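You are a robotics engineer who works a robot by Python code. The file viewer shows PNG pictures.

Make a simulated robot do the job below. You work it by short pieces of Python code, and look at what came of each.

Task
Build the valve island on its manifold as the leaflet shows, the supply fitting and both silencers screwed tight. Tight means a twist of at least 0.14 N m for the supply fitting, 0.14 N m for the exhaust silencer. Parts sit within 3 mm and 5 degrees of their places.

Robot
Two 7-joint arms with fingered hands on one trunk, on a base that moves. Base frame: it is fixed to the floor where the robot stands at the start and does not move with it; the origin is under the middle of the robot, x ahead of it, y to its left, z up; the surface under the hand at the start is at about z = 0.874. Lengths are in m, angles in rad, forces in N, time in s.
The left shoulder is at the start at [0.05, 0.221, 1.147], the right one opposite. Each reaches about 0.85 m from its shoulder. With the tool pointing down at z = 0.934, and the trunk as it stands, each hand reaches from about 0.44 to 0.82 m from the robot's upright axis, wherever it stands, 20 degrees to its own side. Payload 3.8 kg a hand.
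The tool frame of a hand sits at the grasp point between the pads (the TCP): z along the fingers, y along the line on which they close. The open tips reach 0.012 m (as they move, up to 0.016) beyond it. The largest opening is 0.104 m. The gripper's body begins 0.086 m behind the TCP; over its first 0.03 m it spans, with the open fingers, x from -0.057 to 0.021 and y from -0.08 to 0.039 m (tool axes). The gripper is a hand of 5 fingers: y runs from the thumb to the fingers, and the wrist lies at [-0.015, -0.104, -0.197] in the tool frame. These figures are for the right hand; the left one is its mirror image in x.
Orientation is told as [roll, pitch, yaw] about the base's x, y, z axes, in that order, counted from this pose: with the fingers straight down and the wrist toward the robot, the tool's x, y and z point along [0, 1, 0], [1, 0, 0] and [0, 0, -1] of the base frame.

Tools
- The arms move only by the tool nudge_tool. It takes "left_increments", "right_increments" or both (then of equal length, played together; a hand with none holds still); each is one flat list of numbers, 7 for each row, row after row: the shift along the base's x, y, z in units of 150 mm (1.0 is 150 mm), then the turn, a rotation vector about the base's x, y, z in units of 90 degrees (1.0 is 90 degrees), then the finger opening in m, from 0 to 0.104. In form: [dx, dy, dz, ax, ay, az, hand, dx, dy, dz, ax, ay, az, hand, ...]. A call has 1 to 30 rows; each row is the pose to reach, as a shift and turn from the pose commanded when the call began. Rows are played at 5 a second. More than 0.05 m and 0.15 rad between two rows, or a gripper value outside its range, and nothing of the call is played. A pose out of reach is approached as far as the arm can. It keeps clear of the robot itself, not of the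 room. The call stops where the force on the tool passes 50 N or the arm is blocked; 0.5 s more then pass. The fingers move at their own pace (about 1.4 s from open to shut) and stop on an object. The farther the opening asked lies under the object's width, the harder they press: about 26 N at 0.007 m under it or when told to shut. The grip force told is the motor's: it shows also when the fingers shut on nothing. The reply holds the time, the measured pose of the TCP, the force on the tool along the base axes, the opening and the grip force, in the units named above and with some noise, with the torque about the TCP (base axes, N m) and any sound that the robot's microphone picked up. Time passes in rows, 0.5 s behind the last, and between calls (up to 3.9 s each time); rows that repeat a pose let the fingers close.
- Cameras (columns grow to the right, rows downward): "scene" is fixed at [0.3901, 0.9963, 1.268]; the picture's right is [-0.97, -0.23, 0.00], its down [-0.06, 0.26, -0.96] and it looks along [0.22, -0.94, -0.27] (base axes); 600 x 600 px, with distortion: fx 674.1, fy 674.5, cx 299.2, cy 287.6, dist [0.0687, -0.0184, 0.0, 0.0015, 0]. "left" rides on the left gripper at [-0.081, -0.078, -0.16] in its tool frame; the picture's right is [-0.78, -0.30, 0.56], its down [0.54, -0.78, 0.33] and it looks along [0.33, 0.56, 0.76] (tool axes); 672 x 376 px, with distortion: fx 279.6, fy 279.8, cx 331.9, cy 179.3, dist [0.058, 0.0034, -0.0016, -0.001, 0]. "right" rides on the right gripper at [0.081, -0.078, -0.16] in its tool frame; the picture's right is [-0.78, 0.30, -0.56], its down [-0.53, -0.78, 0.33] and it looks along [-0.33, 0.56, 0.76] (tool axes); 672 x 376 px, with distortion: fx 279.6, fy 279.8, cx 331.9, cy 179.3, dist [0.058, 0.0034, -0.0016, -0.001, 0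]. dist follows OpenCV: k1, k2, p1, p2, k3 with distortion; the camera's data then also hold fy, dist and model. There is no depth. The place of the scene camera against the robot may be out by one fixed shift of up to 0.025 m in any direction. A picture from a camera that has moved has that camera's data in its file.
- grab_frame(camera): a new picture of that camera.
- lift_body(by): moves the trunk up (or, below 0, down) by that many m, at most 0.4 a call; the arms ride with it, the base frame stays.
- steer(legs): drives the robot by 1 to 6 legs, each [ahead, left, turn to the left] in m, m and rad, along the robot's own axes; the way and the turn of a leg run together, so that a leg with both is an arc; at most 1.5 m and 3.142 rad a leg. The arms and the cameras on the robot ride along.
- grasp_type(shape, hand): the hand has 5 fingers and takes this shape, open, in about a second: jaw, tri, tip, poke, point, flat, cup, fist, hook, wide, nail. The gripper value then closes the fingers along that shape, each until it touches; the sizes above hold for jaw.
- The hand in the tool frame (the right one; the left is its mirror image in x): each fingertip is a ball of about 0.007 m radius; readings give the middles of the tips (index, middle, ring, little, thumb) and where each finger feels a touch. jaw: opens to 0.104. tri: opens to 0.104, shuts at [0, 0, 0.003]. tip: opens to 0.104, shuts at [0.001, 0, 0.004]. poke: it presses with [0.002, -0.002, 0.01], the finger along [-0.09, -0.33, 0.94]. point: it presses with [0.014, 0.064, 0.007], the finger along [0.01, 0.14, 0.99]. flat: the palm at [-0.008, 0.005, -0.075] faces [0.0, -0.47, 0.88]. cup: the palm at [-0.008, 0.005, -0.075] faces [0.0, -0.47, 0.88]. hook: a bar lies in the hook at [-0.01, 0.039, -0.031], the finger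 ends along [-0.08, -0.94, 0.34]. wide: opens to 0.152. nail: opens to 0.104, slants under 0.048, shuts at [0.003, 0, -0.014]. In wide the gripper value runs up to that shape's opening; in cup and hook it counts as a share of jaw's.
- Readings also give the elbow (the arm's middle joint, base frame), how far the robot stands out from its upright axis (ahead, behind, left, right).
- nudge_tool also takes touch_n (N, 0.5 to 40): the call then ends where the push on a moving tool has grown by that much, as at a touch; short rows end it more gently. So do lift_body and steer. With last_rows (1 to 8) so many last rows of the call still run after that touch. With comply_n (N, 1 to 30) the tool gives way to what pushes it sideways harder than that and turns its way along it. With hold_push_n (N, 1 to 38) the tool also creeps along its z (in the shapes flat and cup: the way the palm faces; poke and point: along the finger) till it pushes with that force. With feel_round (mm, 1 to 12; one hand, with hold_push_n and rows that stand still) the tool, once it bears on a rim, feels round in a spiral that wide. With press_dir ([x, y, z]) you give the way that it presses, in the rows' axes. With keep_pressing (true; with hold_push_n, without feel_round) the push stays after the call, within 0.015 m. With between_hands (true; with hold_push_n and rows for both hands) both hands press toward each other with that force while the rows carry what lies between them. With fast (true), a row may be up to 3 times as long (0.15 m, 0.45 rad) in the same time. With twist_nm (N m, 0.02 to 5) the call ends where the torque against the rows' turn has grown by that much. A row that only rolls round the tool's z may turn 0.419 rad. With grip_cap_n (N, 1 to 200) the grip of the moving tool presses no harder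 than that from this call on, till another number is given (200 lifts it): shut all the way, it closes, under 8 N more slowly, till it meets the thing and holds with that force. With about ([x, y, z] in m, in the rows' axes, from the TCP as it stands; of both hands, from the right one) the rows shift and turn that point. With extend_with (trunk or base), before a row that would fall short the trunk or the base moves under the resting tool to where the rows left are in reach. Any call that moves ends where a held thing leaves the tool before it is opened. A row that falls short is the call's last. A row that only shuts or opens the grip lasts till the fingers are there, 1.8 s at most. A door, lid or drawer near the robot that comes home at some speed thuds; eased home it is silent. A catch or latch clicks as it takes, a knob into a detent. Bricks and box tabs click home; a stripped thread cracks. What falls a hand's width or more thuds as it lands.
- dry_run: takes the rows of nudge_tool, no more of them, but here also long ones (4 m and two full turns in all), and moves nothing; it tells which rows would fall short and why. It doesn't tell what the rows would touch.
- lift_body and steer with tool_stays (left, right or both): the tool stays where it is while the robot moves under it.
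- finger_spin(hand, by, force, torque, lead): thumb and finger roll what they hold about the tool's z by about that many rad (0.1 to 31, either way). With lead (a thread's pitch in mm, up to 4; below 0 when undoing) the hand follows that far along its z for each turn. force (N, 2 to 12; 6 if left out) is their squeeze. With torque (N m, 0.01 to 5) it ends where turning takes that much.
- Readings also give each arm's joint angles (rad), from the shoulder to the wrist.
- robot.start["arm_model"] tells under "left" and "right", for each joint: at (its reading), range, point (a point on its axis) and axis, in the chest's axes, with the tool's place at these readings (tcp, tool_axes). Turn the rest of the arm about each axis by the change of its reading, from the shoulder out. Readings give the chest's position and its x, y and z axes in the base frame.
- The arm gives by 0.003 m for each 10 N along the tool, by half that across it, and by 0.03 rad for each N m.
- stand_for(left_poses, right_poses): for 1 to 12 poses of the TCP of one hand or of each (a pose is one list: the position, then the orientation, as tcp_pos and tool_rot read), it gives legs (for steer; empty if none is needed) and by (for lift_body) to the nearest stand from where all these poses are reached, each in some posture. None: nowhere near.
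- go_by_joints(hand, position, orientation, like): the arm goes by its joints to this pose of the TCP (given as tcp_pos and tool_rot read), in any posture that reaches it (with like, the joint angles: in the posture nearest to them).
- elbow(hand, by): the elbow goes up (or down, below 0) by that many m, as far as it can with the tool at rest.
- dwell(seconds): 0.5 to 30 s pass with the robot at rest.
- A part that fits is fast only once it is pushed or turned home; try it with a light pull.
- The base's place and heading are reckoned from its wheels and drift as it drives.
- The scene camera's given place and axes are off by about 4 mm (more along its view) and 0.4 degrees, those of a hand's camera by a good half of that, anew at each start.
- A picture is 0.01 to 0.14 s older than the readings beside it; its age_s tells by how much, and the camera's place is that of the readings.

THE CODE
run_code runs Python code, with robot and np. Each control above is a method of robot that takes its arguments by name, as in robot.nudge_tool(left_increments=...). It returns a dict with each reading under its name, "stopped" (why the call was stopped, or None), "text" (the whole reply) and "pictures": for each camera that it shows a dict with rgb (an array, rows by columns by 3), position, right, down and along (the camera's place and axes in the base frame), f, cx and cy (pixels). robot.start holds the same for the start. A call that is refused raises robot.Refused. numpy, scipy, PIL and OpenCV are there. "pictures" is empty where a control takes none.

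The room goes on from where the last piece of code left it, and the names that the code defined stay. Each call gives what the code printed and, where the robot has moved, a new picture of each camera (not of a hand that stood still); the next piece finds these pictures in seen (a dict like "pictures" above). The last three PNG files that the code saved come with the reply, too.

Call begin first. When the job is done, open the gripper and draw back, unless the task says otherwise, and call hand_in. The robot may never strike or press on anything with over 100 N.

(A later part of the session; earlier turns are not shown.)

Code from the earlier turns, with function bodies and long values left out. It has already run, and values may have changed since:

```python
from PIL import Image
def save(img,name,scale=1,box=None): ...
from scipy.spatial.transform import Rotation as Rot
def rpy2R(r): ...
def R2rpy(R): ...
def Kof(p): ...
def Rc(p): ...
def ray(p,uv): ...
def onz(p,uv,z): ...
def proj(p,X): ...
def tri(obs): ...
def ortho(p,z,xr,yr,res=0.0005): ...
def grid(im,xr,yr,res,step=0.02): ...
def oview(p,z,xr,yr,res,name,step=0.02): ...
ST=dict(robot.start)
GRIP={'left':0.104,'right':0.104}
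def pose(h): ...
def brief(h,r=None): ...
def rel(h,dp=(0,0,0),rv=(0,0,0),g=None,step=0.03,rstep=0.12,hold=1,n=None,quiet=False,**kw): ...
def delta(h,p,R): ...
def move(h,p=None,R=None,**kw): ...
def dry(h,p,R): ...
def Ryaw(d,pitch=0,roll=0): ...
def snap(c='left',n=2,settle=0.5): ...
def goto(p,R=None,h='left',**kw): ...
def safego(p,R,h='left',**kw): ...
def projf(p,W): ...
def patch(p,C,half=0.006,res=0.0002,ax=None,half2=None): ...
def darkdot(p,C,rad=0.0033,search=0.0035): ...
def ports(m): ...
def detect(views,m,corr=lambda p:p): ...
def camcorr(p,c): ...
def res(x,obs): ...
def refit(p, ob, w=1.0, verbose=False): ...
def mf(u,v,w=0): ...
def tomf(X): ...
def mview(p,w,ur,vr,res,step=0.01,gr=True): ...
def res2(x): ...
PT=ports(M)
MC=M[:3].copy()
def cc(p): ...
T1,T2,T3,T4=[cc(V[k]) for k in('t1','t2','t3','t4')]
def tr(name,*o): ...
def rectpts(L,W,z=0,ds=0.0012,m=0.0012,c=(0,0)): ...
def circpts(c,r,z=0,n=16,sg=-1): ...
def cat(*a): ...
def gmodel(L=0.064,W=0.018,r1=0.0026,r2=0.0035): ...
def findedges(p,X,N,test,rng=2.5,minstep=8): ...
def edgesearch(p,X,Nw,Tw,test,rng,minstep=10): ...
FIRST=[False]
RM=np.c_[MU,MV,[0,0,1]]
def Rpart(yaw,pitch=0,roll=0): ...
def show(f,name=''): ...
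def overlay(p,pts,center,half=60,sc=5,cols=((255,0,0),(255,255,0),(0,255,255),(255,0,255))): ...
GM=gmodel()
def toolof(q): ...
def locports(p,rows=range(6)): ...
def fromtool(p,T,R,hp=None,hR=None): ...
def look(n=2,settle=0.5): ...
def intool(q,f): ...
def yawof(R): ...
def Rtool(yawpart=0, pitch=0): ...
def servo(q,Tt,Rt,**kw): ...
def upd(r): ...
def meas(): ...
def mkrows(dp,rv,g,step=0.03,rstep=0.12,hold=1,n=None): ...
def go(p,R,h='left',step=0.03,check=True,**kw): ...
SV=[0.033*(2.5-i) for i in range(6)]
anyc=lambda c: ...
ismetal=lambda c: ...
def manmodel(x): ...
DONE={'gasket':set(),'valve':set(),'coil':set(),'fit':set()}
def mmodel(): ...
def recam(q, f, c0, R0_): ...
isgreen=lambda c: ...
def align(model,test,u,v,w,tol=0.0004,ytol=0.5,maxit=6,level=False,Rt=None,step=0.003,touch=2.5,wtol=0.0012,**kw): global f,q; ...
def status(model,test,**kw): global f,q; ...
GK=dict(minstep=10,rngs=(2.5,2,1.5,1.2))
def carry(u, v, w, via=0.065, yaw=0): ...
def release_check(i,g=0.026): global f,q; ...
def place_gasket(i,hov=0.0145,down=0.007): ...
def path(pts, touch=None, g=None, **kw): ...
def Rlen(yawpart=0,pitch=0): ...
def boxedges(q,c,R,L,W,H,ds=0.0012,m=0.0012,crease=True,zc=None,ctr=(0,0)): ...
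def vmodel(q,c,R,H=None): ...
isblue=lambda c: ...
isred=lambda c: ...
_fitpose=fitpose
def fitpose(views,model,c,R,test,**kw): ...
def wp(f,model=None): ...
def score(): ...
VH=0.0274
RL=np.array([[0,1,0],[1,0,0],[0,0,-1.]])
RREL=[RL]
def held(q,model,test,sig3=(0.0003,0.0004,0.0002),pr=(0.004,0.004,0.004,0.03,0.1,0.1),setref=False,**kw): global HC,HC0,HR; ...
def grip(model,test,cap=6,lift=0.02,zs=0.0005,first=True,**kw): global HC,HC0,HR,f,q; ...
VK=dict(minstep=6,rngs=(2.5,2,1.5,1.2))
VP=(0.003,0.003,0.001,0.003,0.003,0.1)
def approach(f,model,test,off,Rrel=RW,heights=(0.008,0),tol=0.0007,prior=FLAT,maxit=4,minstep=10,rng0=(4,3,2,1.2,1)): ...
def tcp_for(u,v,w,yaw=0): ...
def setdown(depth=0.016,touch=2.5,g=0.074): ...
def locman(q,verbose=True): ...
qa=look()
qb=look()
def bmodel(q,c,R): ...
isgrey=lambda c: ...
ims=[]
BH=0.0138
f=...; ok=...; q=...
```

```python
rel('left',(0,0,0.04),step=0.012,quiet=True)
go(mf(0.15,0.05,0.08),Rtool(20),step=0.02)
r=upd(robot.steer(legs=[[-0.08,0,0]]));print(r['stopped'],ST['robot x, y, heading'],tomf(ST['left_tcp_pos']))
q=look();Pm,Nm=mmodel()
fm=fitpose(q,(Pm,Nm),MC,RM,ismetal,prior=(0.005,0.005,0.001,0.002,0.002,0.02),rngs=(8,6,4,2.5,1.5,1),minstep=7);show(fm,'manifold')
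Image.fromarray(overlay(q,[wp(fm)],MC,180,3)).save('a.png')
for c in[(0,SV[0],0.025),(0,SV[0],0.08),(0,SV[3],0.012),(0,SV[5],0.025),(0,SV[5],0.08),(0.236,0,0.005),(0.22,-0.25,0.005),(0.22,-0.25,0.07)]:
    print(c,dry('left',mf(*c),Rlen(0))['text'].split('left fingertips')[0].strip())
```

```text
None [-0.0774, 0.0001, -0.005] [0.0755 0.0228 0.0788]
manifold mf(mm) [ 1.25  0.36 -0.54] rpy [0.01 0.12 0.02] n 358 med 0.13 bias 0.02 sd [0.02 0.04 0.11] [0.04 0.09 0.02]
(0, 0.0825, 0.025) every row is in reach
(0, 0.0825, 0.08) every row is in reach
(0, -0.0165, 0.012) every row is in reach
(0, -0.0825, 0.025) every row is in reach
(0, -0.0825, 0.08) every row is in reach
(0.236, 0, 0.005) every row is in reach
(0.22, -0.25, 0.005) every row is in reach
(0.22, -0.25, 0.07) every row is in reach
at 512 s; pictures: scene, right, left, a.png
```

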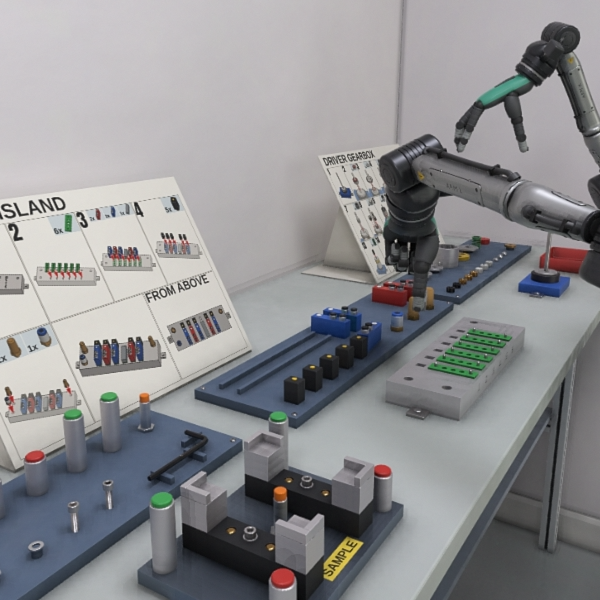

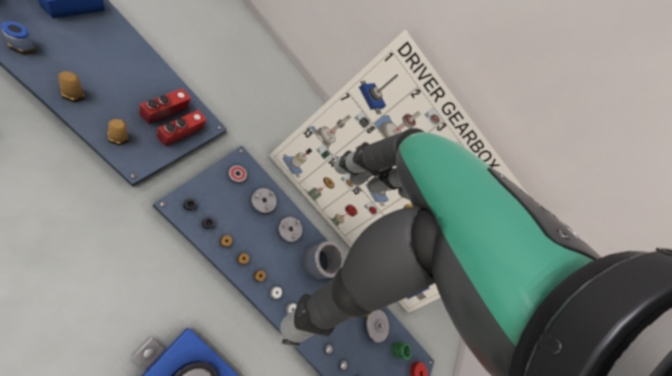

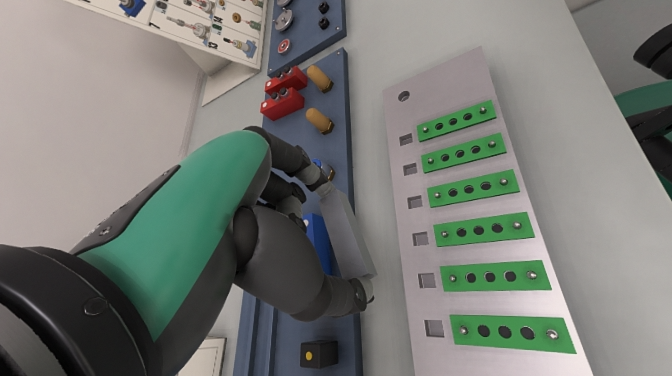

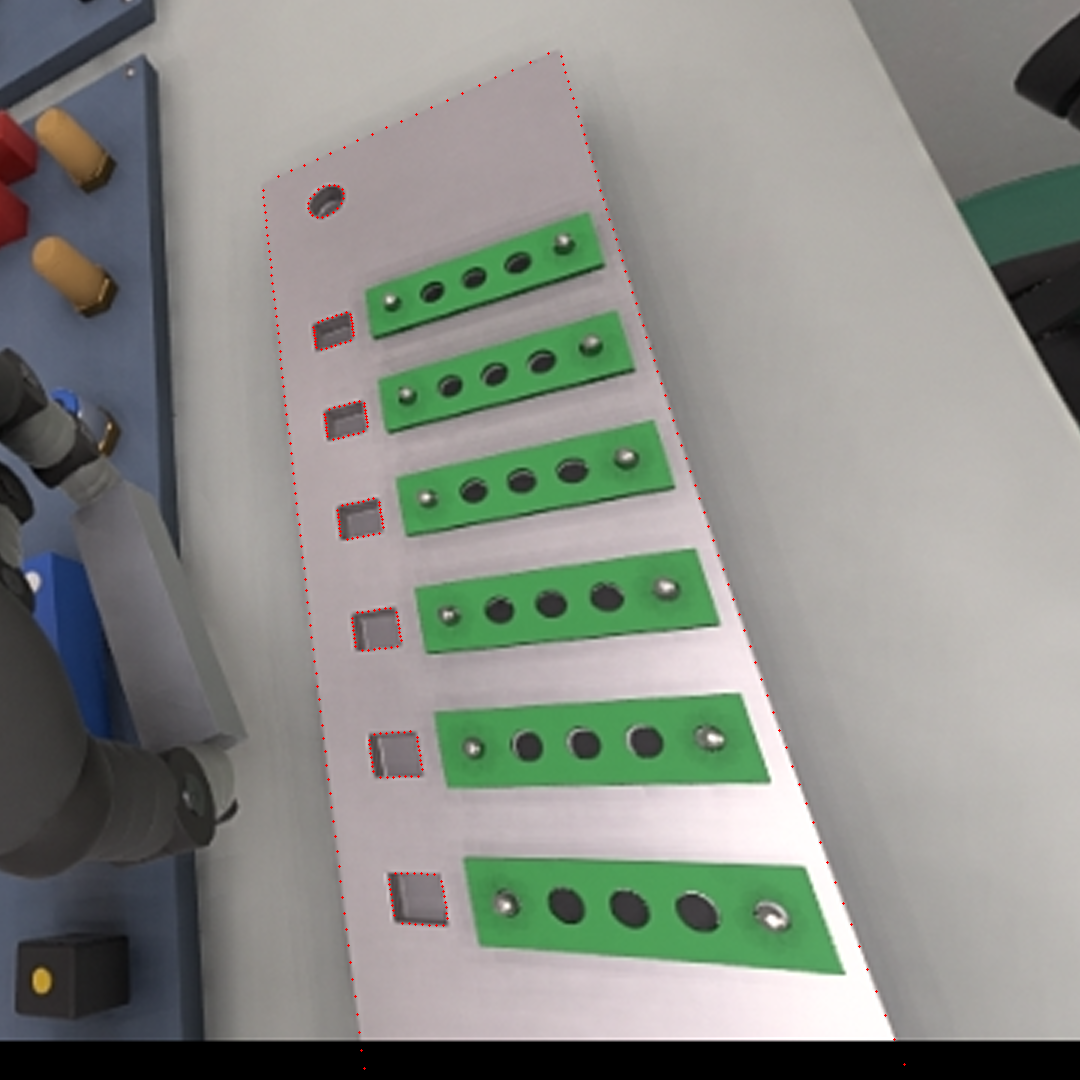

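```python
MC=mf(0.001,0.0003,0);PT=PT+RM@np.array([0.001,0.0003,0])
def carryL(u,v,w,via=0.07,yaw=0):
    t=tomf(ST['left_tcp_pos'])
    if t[2]<via-0.003: rel('left',(0,0,via-t[2]),step=0.012,quiet=True)
    Tt,Rt=tcp_for(u,v,w,yaw)
    go([Tt[0],Tt[1],MC[2]+via],Rt,step=0.02);go(Tt,Rt,step=0.012)
carryL(0,SV[3],0.036,via=0.075)
ok=align(bmodel,isgrey,0,SV[3],0.0265,tol=0.0004,ytol=0.5,**VK);print(ok,q['man']['sd'][:3]*1000)
Image.fromarray(overlay(q,[wp(f),MC+mmodel()[0]@RM.T],f['c'],120,4)).save('b.png');print(ST['left_elbow'])
```

```text
in hand [-0.19 -1.02 -0.56] [ 0.26  0.2  -0.64] n 151 med 0.14
   part at [  0.1  -14.51  36.17] err [-0.1  -1.99 -9.67] rpy [ 0.14  0.12 -0.54] F [-0.07, 0.12, -0.24] man n 272 0.13
  in hand [-0.64 -0.8  -0.54] [-0.42  0.68  0.39] n 159 med 0.10
   part at [  0.39 -17.42  26.54] err [-0.39  0.92 -0.04] rpy [-0.79  0.98  1.02] F [-0.01, 0.04, -0.45] man n 268 0.12
  in hand [-0.48 -0.82 -0.59] [-0.28  0.61  0.13] n 154 med 0.10
   part at [ -0.12 -16.07  26.88] err [ 0.12 -0.43 -0.38] rpy [-0.65  0.98 -0.06] F [-0.23, 0.09, -0.53] man n 268 0.11
  in hand [-0.48 -0.84 -0.6 ] [-0.31  0.82  0.16] n 155 med 0.11
   part at [ -0.53 -16.62  25.91] err [0.53 0.12 0.59] rpy [-0.72  1.18 -0.06] F [0.08, -0.08, -0.2] man n 267 0.13
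  in hand [-0.5  -0.79 -0.56] [-0.22  0.51  0.05] n 153 med 0.09
   part at [  1.4  -16.43  27.42] err [-1.4  -0.07 -0.92] rpy [-0.6   0.87 -0.14] F [-0.18, -0.1, -0.22] man n 281 0.12
  in hand [-0.48 -0.82 -0.56] [-0.31  0.46  0.08] n 166 med 0.10
   part at [ -0.62 -16.54  26.97] err [ 0.62  0.04 -0.47] rpy [-0.73  0.76 -0.12] F [0.32, 0.2, -0.31] man n 271 0.13
  in hand [-0.49 -0.82 -0.55] [-0.23  0.68  0.13] n 151 med 0.09
   part at [ -0.08 -16.69  26.96] err [ 0.08  0.19 -0.46] rpy [-0.62  1.03 -0.05] F [0.01, -0.07, -0.53] man n 265 0.12
False [0.0314 0.0352 0.0699]
[0.1976, 0.3896, 1.1822]
at 526 s; pictures: scene, left, b.png
```

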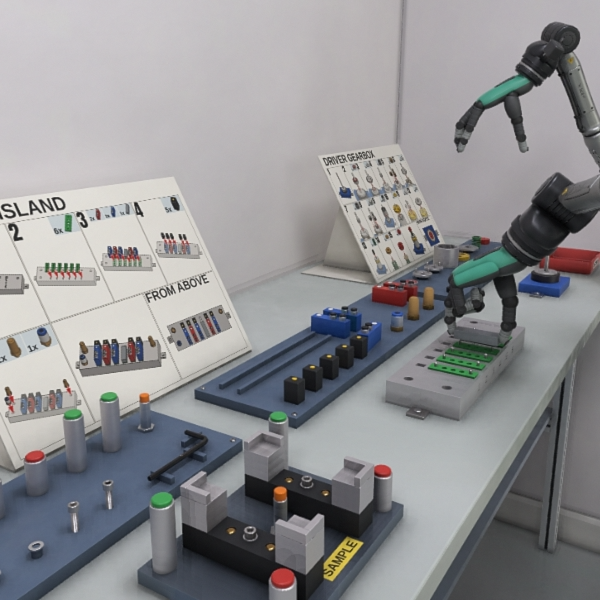

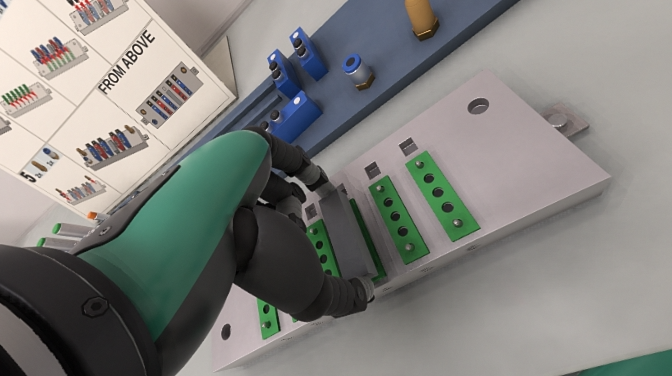

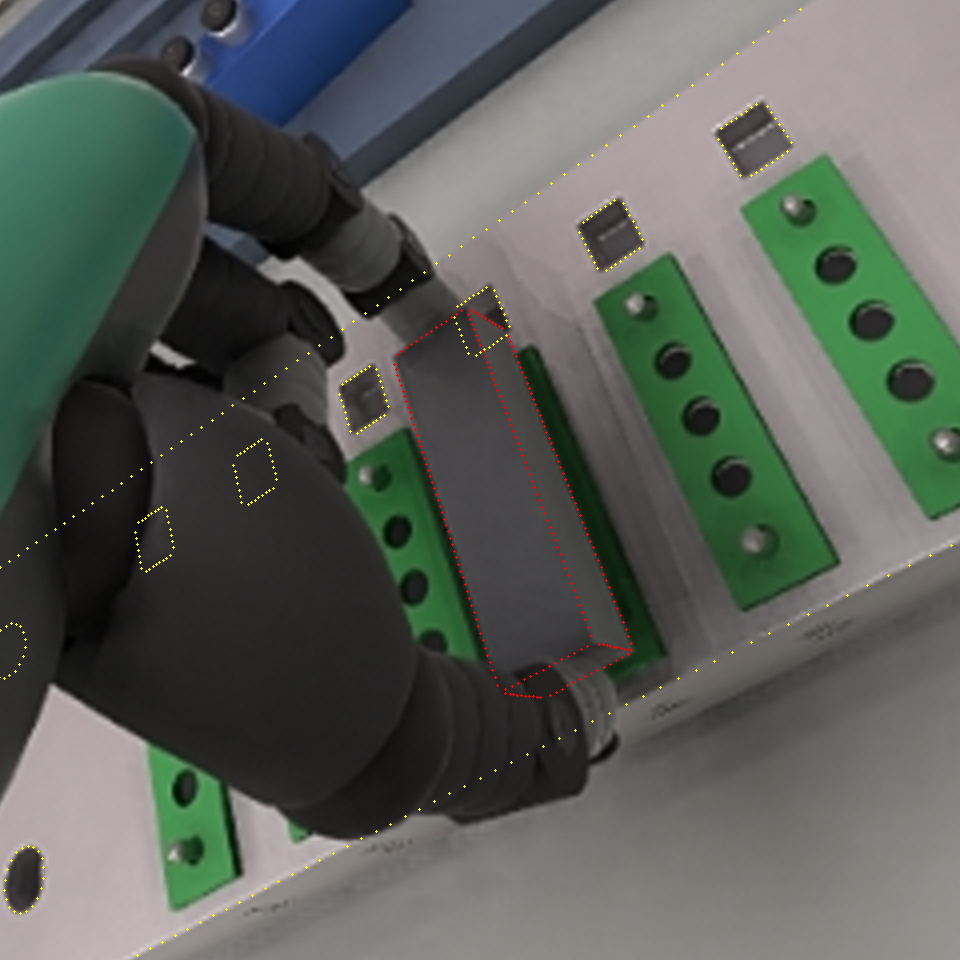

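```python
def descend(model,test,u,v,H,wseat,stepz=0.0025,touch=2.5,maxn=8,**kw):
    # lower the held part, steering its bottom centre to (u,v)
    for k in range(maxn):
        b=tomf(f['c']-f['R'][:,2]*H);e=np.clip([u-b[0],v-b[1]],-0.0008,0.0008)*0.6
        r=path([(e[0],e[1],-stepz*0.25),(e[0],e[1],-stepz*0.6),(e[0],e[1],-stepz),(e[0],e[1],-stepz)],touch=touch);status(model,test,**kw)
        if r['stopped'] and ST['left_mean force'][2]>0.8 or tomf(f['c'])[2]<wseat-0.0005: break
    Image.fromarray(overlay(q,[wp(f)],f['c'],80,6)).save('a.png')
    return tomf(f['c'])[2]-wseat
print(descend(bmodel,isgrey,0,SV[3],BH,0.003+BH,**VK))
```

```text
in hand [-0.46 -0.76 -0.55] [-0.44  0.56  0.05] n 159 med 0.10
   part at [ -0.55 -16.18  23.46] rpy [-0.85  0.91 -0.16] tcp [  0.2  -15.73  22.9 ] F [-0.12, 0.07, -0.27] [[-0.0003, 0.0313, 0.0033], None, None, None, [0.0003, -0.0333, 0.003]]
  in hand [-0.49 -0.7  -0.53] [ 3.53  0.2  -0.02] n 152 med 0.11
   part at [  0.28 -17.49  21.26] rpy [ 3.13  0.51 -0.2 ] tcp [  0.98 -17.01  20.72] F [0.51, 0.53, 0.03] [[-0.0001, 0.0309, 0.0035], None, None, None, [0.0002, -0.0331, 0.0029]]
  in hand [-0.39 -0.62 -0.58] [0.15 0.56 0.09] n 171 med 0.12
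   part at [  0.42 -16.4   18.05] rpy [-0.18  0.84 -0.09] tcp [  1.03 -16.02  17.47] F [0.21, -0.04, -0.42] [[-0.0001, 0.0321, 0.0039], None, None, None, [-0.0001, -0.0329, 0.0032]]
  in hand [-0.05 -0.6  -0.73] [0.86 1.32 0.57] n 177 med 0.32
   part at [  0.3  -16.24  16.66] rpy [0.51 1.6  0.39] tcp [  0.89 -16.2   15.92] F [-0.15, 0.73, -0.2] [[-0.0007, 0.0308, 0.0048], None, None, None, [0.0007, -0.0335, 0.0033]]
   stopped in row 4 (left hand): the force on the tool changed by as much as was asked; the c
  in hand [ 0.01 -0.64 -0.75] [0.89 0.47 0.08] n 176 med 0.20
   part at [  0.98 -16.13  16.15] rpy [ 0.45  0.58 -0.27] tcp [  1.61 -16.15  15.39] F [0.38, 0.67, 0.61] [[-0.0002, 0.0311, 0.0037], None, None, None, [0.0001, -0.033, 0.0033]]
-0.0006547772230410427
at 535 s; pictures: scene, left, a.png
```

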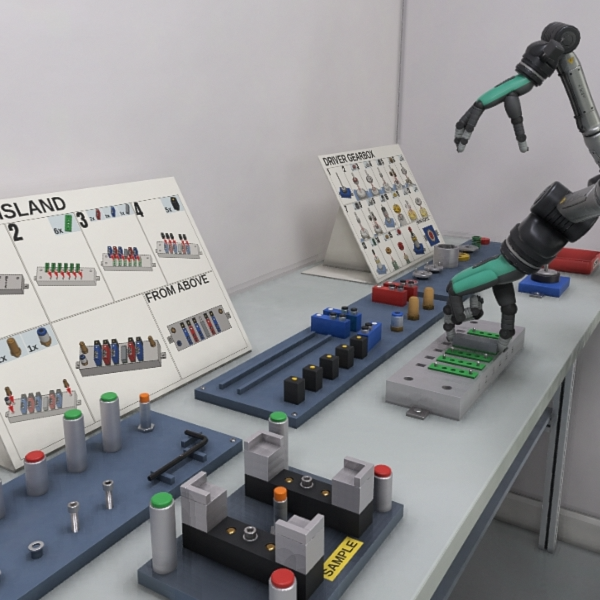

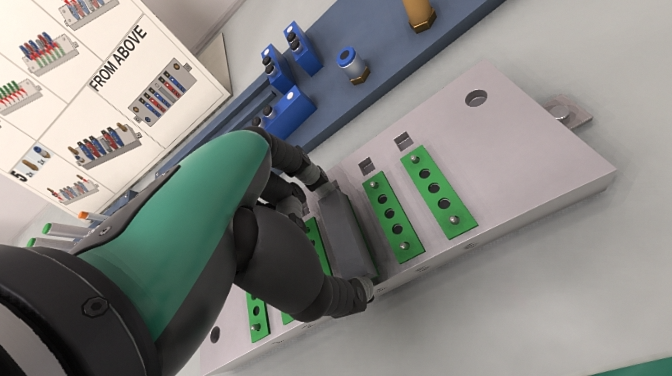

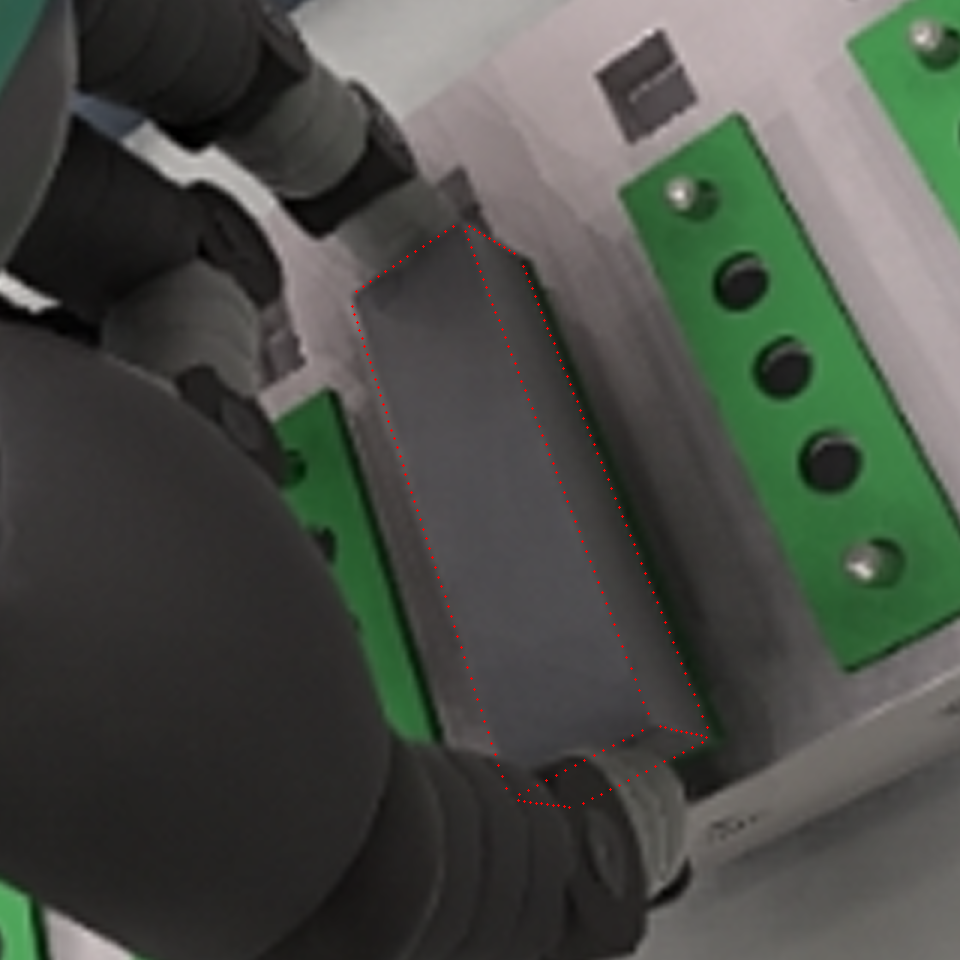

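```python
def press_release(n=6,g=0.074,up=0.045):
    z0=ST['left_tcp_pos'][2]
    r=rel('left',hold=5,hold_push_n=n,quiet=True);print('  pressed: dz %.1f'%((ST['left_tcp_pos'][2]-z0)*1000),ST['left_wrist_force'],[l for l in r['text'].split('\n') if 'sound' in l or 'heard' in l or 'click' in l],[k for k in r if 'sound' in k])
    rel('left',(0,0,0.0012),n=1,quiet=True)
    rel('left',g=g,hold=3,quiet=True);rel('left',(0,0,up),step=0.006,quiet=True)
press_release()
q=locman(look());f=fitpose(q,bmodel,mf(0,SV[3],0.003+BH),Rpart(0),isgrey,prior=(0.001,0.001,0.002,0.02,0.02,0.02),**VK);show(f,'blank')
Image.fromarray(overlay(q,[wp(f)],f['c'],80,5)).save('b.png')
def fetch_valve(c,yw,t,lift=0.045):
    global q,f
    t0=tomf(ST['left_tcp_pos'])
    if t0[2]<0.075: rel('left',(0,0,0.078-t0[2]),quiet=True)
    go(mf(c[0],c[1],0.075),Rlen(yw),g=0.074);go(mf(c[0],c[1],0.04),Rlen(yw))
    q,f,ok=approach(dict(c=mf(c[0],c[1],0.0084),R=Rpart(yw)),vmodel,t,(0.001,0,-0.0035),Rrel=RL,heights=(0.019,0),prior=VP,minstep=6,tol=0.0008,rng0=(5,4,3,2,1.2,1))
    return ok and grip(vmodel,t,cap=10,lift=lift,first=False,**VK)
print(fetch_valve((0.236,-0.042),0,isblue))
```

```text
pressed: dz 0.6 [-1.5, 0.7, 6.5] ['heard: snap'] []
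  man: shift [ 0.06 -1.05  0.14] [-0.03 -0.24 -0.06] n 307 med 0.11 sd [0.03 0.03 0.08]
blank mf(mm) [  0.38 -16.17  16.45] rpy [ 0.65 -0.12 -0.48] n 195 med 0.11 bias -0.08 sd [0.15 0.2  0.51] [0.21 0.29 0.11]
 mf(mm) [235.58 -42.49   8.09] rpy [-0.1   0.1  -0.07] n 242 med 0.12 bias -0.02 sd [0.13 0.15 0.36] [0.1  0.13 0.08]
  servo d(mm) [  0.58   1.32 -17.43] rot [-0.39 -0.2  -0.2 ]
  servo d(mm) [-1.01 -1.64  1.5 ] rot [ 0.08  0.01 -0.29]
  servo d(mm) [  1.14   0.25 -19.36] rot [0.1  0.06 0.17]
  part in tool [ 0.26 -1.22 -3.41] n 189 None
left t 555.8 pos [ 0.571  -0.0747  0.9   ] rot [ -0.29  -0.06 -19.08] F [-0.1, -0.2, 0.2] T [0.0, -0.04, 0.03] gap 0.06 gf 9.9 stop None
  touch [[-0.0008, 0.0304, 0.0041], None, None, None, [-0.0003, -0.0329, 0.003]]
  in hand [ 0.39 -0.25 -3.56] [-0.    0.36  0.13] n 177 med 0.13
  in hand [ 0.41 -0.22 -3.53] [-0.02  0.42  0.16] n 174 med 0.12
  F [0.23, 0.48, 0.05] 0.06 9.8
left t 559.6 pos [ 0.573  -0.0736  0.9439] rot [ -0.29  -0.06 -19.08] F [0.5, 0.2, -1.5] T [0.0, -0.02, -0.03] gap 0.0601 gf 9.8 stop None
  in hand [ 0.03 -0.55 -3.76] [0.11 0.29 0.09] n 163 med 0.18
  touch [[0.0001, 0.031, 0.0046], None, None, None, [0.0002, -0.0329, 0.0029]] 0.0601 [-0.04, 0.01, -0.77]
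True
at 560 s; pictures: scene, left, b.png, a.png
```

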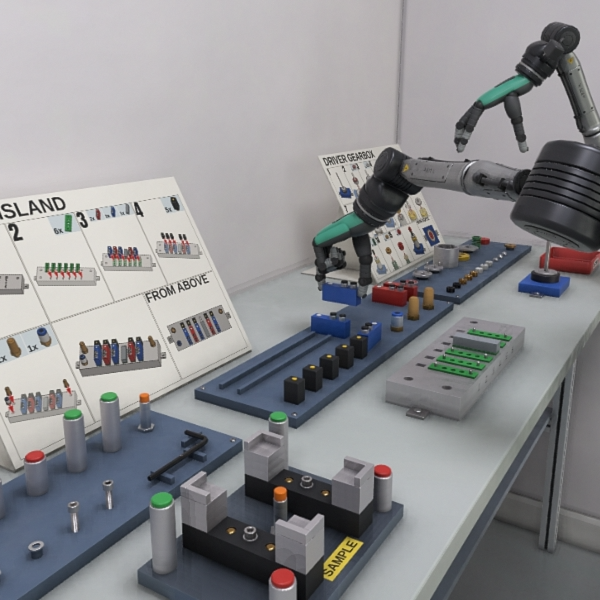

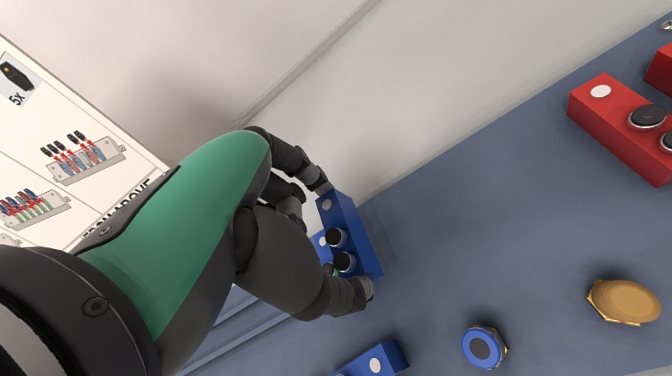

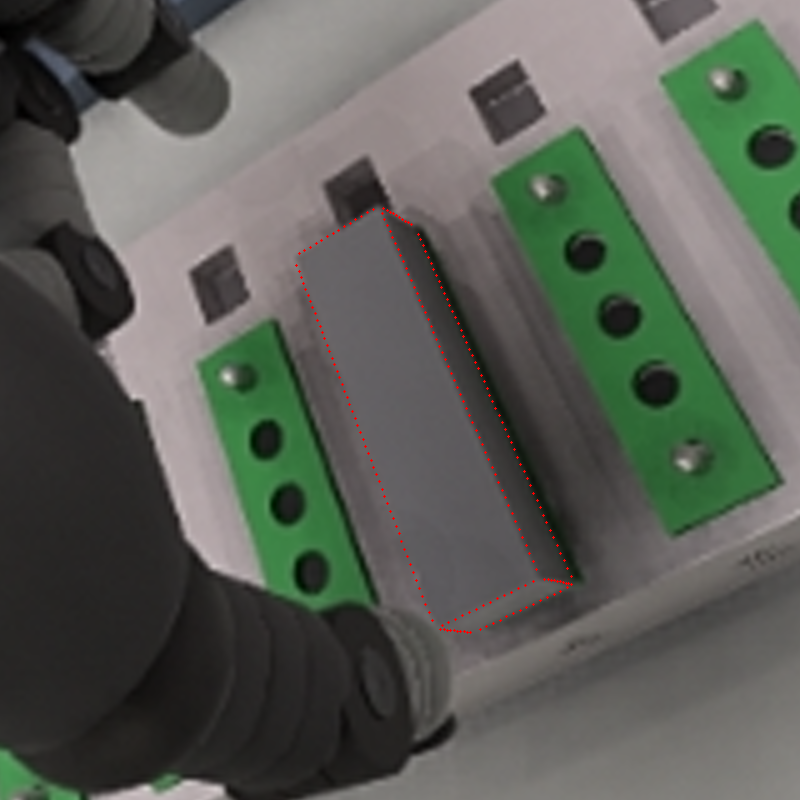

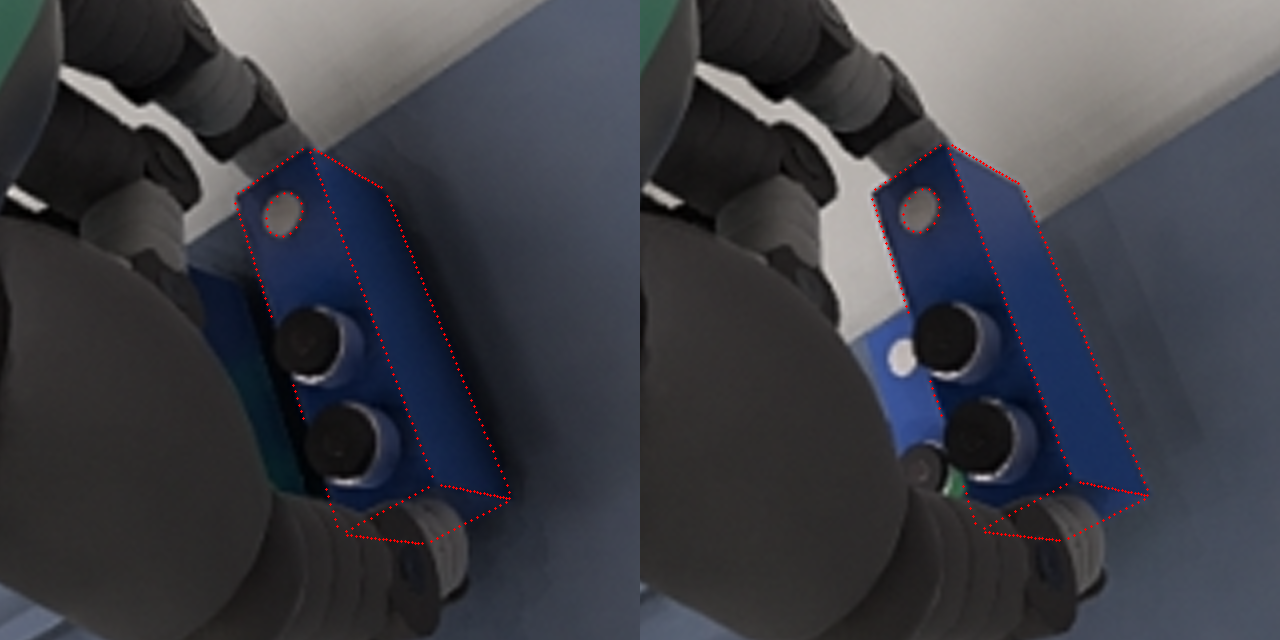

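```python
SOUNDS=[]
def upd(r):
    for h in('left','right'):
        if h+'_tcp_pos' in r: ST.pop(h+'_touch',None)
    for k,v in r.items():
        if k!='pictures': ST[k]=v
    for l in r['text'].split('\n'):
        if 'heard' in l: print('   ** ',l,'t',r.get('time_s'));SOUNDS.append((r.get('time_s'),l))
    return r
go(*tcp_for(0.236,-0.042,0.019),step=0.012);setdown()
rel('left',(0,0,0.03),quiet=True)
go(mf(0.10,0.0,0.075),Rlen(0),g=0.014);go(mf(0,SV[5],0.06),Rlen(0));go(mf(0,SV[5],0.024),Rlen(0))
q=locman(look());T,R=toolof(q);print(tomf(T))
servo(q,mf(0,SV[5],0.018),Rlen(0),step=0.003,quiet=True)
r=rel('left',(0,0,-0.007),n=7,touch_n=2);print(ST.get('left_touch'))
r=rel('left',hold=6,hold_push_n=8);print(ST.get('left_touch'))
p=snap();save(p['rgb'],'a.png',4,(250,140,450,320))
rel('left',(0,0,0.015),step=0.005,quiet=True)
```

```text
left t 564.1 pos [ 0.5693 -0.0759  0.8991] rot [  0.34   0.06 -18.62] F [-0.2, 0.2, 0.0] T [-0.05, -0.06, 0.0] gap 0.0598 gf 10.3 stop stopped in row 9 (left hand): the force on the tool changed by as much as was asked; the commanded pose now lies on the row's line, as far along as the tool got
  down [ 0.2349 -0.0438  0.0059] [0.23, -0.19, -0.26]
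  man: shift [ 0.33 -0.96  0.65] [ 0.24 -0.03  0.01] n 157 med 0.13 sd [0.09 0.05 0.26]
[ 0.0007 -0.0817  0.0238]
  servo d(mm) [-0.73 -0.82 -5.79] rot [ 0.3  -0.13 -0.04]
left t 578.7 pos [ 0.3345 -0.0385  0.9064] rot [  0.29  -0.46 -18.62] F [-0.2, -0.1, 0.9] T [0.01, 0.0, -0.04] gap 0.0155 gf 0.0 stop stopped in row 6 (left hand): the force on the tool changed by as much as was asked; the commanded pose now lies on the row's line, as far along as the tool got
[[-0.003, 0.0161, 0.0116], None, None, None, None]
left t 580.6 pos [ 0.3348 -0.0384  0.9055] rot [  0.17  -0.63 -18.51] F [1.6, 1.2, 8.5] T [0.06, 0.02, 0.05] gap 0.0142 gf 1.0 stop None
[[-0.0014, 0.0078, 0.0097], None, None, None, [0.0029, -0.01, 0.0098]]
at 583 s; pictures: scene, left, a.png
```

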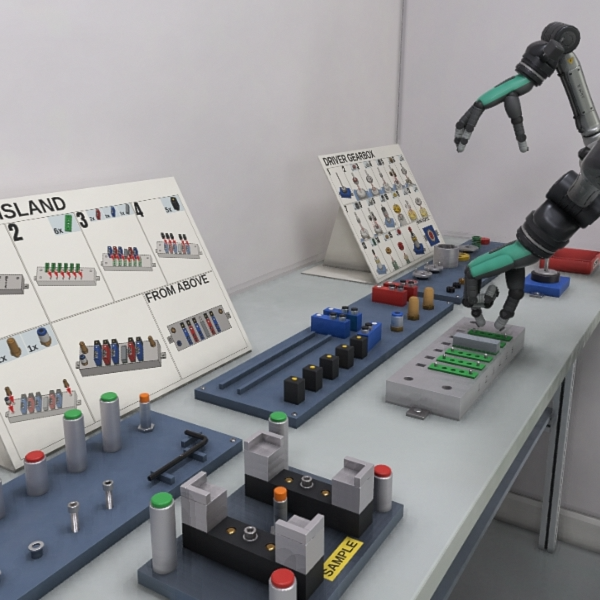

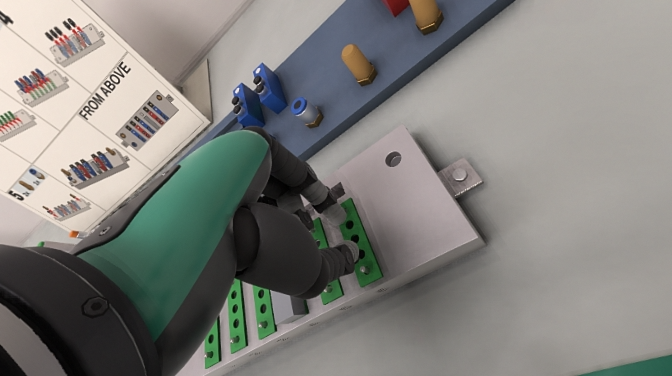

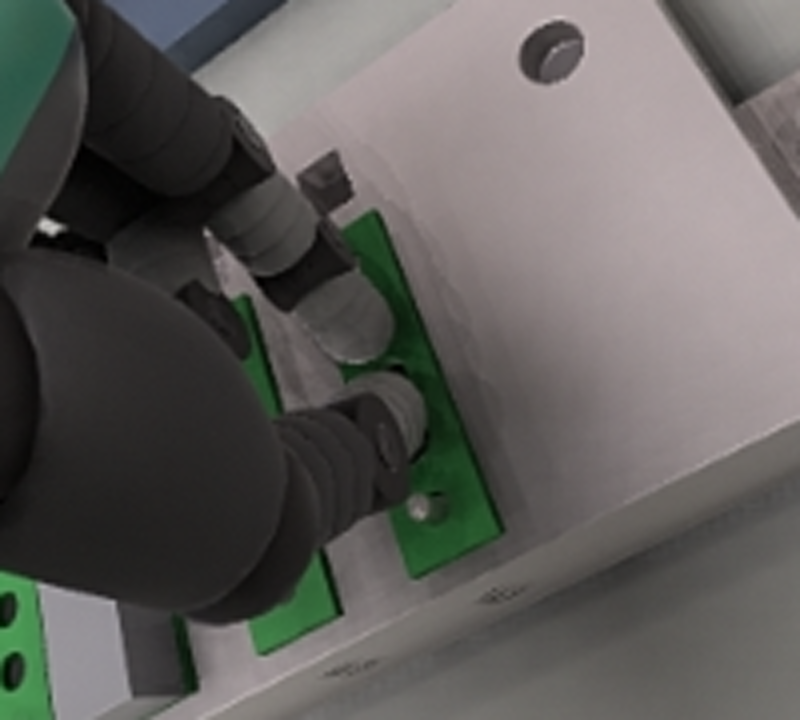

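```python
def align(model,test,u,v,w,tol=0.0004,ytol=0.5,maxit=7,H=0,step=0.003,touch=2.5,wtol=0.0012,Y0=0,verbose=True,**kw):
    global q,f
    for it in range(maxit+1):
        q=locman(look(),False);f=held(q,model,test,**kw)
        c=tomf(f['c']);b=tomf(f['c']-f['R'][:,2]*H);e=np.array([u-b[0],v-b[1],w-c[2]]);yw=(yawof(f['R'])-Y0+180)%360-180
        rpy=Rot.from_matrix(RM.T@f['R']).as_euler('xyz',degrees=True)
        print('   part at',(c*1000).round(2),'err',(e*1000).round(2),'rpy',rpy.round(2),'F',ST['left_mean force'],'man n',q['man']['n'],'%.2f'%q['man']['med'])
        if np.abs(e[:2]).max()<tol and abs(e[2])<wtol and abs(yw)<ytol: return True
        if it==maxit: return False
        rv=np.array([0,0,-np.radians(yw)])
        if it>=1: e[:2]*=0.75
        T,R=toolof(q);dR=Rot.from_rotvec(rv).as_matrix();dp=RM@e+(dR-np.eye(3))@(T-f['c'])
        if np.linalg.norm(dp)<0.0012 and np.linalg.norm(rv)<0.01:
            rows=list((dp+[0,0,0.002])/0.15)+list(rv/(np.pi/2))+[GRIP['left']]
            rows=rows*2+(list(dp/0.15)+list(rv/(np.pi/2))+[GRIP['left']])*2
            r=upd(robot.nudge_tool(left_increments=[float(x) for x in rows],touch_n=touch))
        else: r=rel('left',dp,rv,step=step,touch_n=touch,quiet=True)
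        if r['stopped']: print(r['stopped']);return False
def place_valve(i,t):
    carryL(0,SV[i],0.05,via=0.08)
    ok=align(vmodel,t,0,SV[i],0.0400,tol=0.00045,H=VH,**VK)
    Image.fromarray(overlay(q,[wp(f),MC+mmodel()[0]@RM.T],f['c'],120,4)).save('b.png')
    if not ok: return None
    return descend(vmodel,t,0,SV[i],VH,0.003+VH,**VK)
if fetch_valve((0.235,-0.044),0,isblue): d=place_valve(0,isblue);print(d)
```

```text
mf(mm) [235.38 -43.4    9.35] rpy [-0.02  0.09  0.5 ] n 250 med 0.15 bias -0.04 sd [0.12 0.15 0.34] [0.1  0.12 0.08]
  servo d(mm) [  0.3   -0.07 -13.07] rot [-0.18  0.33  0.45]
  servo d(mm) [ 0.11 -0.07 -1.29] rot [ 0.03 -0.28 -0.19]
  servo d(mm) [ -0.46  -0.16 -18.38] rot [-0.01 -0.28 -0.11]
  servo d(mm) [ 2.33  0.28 -1.31] rot [0.1  0.24 0.29]
  servo d(mm) [-1.02  0.59  0.37] rot [0.06 0.21 0.36]
  part in tool [-0.15 -1.4  -4.25] n 190 None
left t 599.2 pos [ 0.5717 -0.0746  0.899 ] rot [  0.06   0.23 -18.11] F [-0.4, -0.1, 0.0] T [0.0, 0.0, 0.01] gap 0.0593 gf 10.1 stop None
  touch [[0.0003, 0.0345, 0.0048], None, None, None, [-0.0006, -0.0298, 0.0025]]
  in hand [-0.34  2.16 -4.39] [-0.31  0.22 -0.13] n 169 med 0.12
  in hand [-0.34  2.17 -4.38] [-0.31  0.19 -0.12] n 165 med 0.12
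  F [-0.08, -0.35, -0.09] 0.0593 9.5
left t 602.5 pos [ 0.5713 -0.0757  0.9428] rot [  0.06   0.23 -18.11] F [0.3, -0.5, -1.2] T [-0.01, 0.0, 0.01] gap 0.0593 gf 10.3 stop None
  in hand [-0.83  1.82 -4.83] [-0.35  0.35 -0.29] n 160 med 0.17
  touch [[-0.0005, 0.0342, 0.0042], None, None, None, [-0.0001, -0.0305, 0.0033]] 0.0593 [-0.38, 0.13, -0.53]
  in hand [-0.82  1.75 -4.82] [ 0.38  0.05 -0.44] n 111 med 0.20
   part at [ 0.52 83.35 48.28] err [-0.25 -0.98 -8.28] rpy [ 0.26  0.56 -0.51] F [0.01, -0.44, -0.79] man n 300 0.12
  in hand [-0.84  1.9  -4.78] [-0.71  0.32 -0.28] n 104 med 0.15
   part at [ 0.59 82.45 40.12] err [-0.19  0.45 -0.12] rpy [-0.82  0.83  0.08] F [-0.17, 0.19, -0.94] man n 273 0.12
  in hand [-0.84  1.87 -4.79] [-0.28  0.3  -0.33] n 107 med 0.19
   part at [ 0.19 82.01 37.87] rpy [-0.38  0.76  0.04] tcp [-1.72 82.83 33.09] F [-0.16, 0.17, -1.01] [[0.0002, 0.0342, 0.0039], None, None, None, [0.0005, -0.0294, 0.0035]]
  in hand [-0.86  1.87 -4.78] [-1.27  0.4  -0.21] n 100 med 0.12
   part at [ 0.86 82.23 35.2 ] rpy [-1.37  0.91  0.14] tcp [-1.05 83.07 30.44] F [-0.2, -0.06, -0.97] [[-0.0006, 0.0338, 0.0037], None, None, None, [-0.0003, -0.0302, 0.0038]]
  in hand [-0.76  1.82 -4.86] [-1.1   0.28 -0.37] n 103 med 0.17
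   part at [-0.06 83.27 33.41] rpy [-1.2   0.77 -0.02] tcp [-1.93 84.01 28.57] F [0.41, -0.34, -1.07] [[0.0001, 0.034, 0.0039], None, None, None, [0.0008, -0.0302, 0.0034]]
  in hand [-0.9   1.73 -4.77] [-1.15  0.39 -0.31] n 95 med 0.10
   part at [ 0.69 82.32 31.2 ] rpy [-1.21  0.89  0.07] tcp [-1.09 83.2  26.44] F [-0.34, 0.01, -0.56] [[-0.0005, 0.0339, 0.0035], None, None, None, [0.0006, -0.0296, 0.0025]]
   stopped in row 3 (left hand): the force on the tool changed by as much as was asked; the c
  in hand [-0.69  1.88 -4.79] [-0.08 -0.47 -0.59] n 99 med 0.21
   part at [ 0.38 82.73 30.79] rpy [-0.14 -0.01 -0.22] tcp [-1.54 83.41 26.01] F [0.23, 0.29, 0.47] [[0.0005, 0.034, 0.0033], None, None, None, [-0.0009, -0.0303, 0.0025]]
  in hand [-0.59  2.22 -4.86] [ 0.13 -0.31 -0.51] n 105 med 0.21
   part at [ 0.21 83.04 30.4 ] rpy [ 0.02  0.1  -0.18] tcp [-2.05 83.61 25.56] F [0.0, 0.08, 2.92] [[0.0005, 0.0343, 0.0041], None, None, None, [0.0003, -0.0301, 0.0031]]
   **  heard: snap t 622.4
   stopped in row 3 (left hand): the force on the tool changed by as much as was asked; the c
  in hand [-0.54  2.75 -4.94] [ 0.27 -0.51 -0.65] n 106 med 0.23
   part at [ 0.48 82.75 30.84] rpy [ 0.18 -0.04 -0.29] tcp [-2.31 83.26 25.93] F [1.22, -0.13, 1.93] [[0.0001, 0.0345, 0.0036], None, None, None, [-0.0003, -0.0307, 0.003]]
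0.00044375175102693773
at 623 s; pictures: scene, left, b.png, a.png
```

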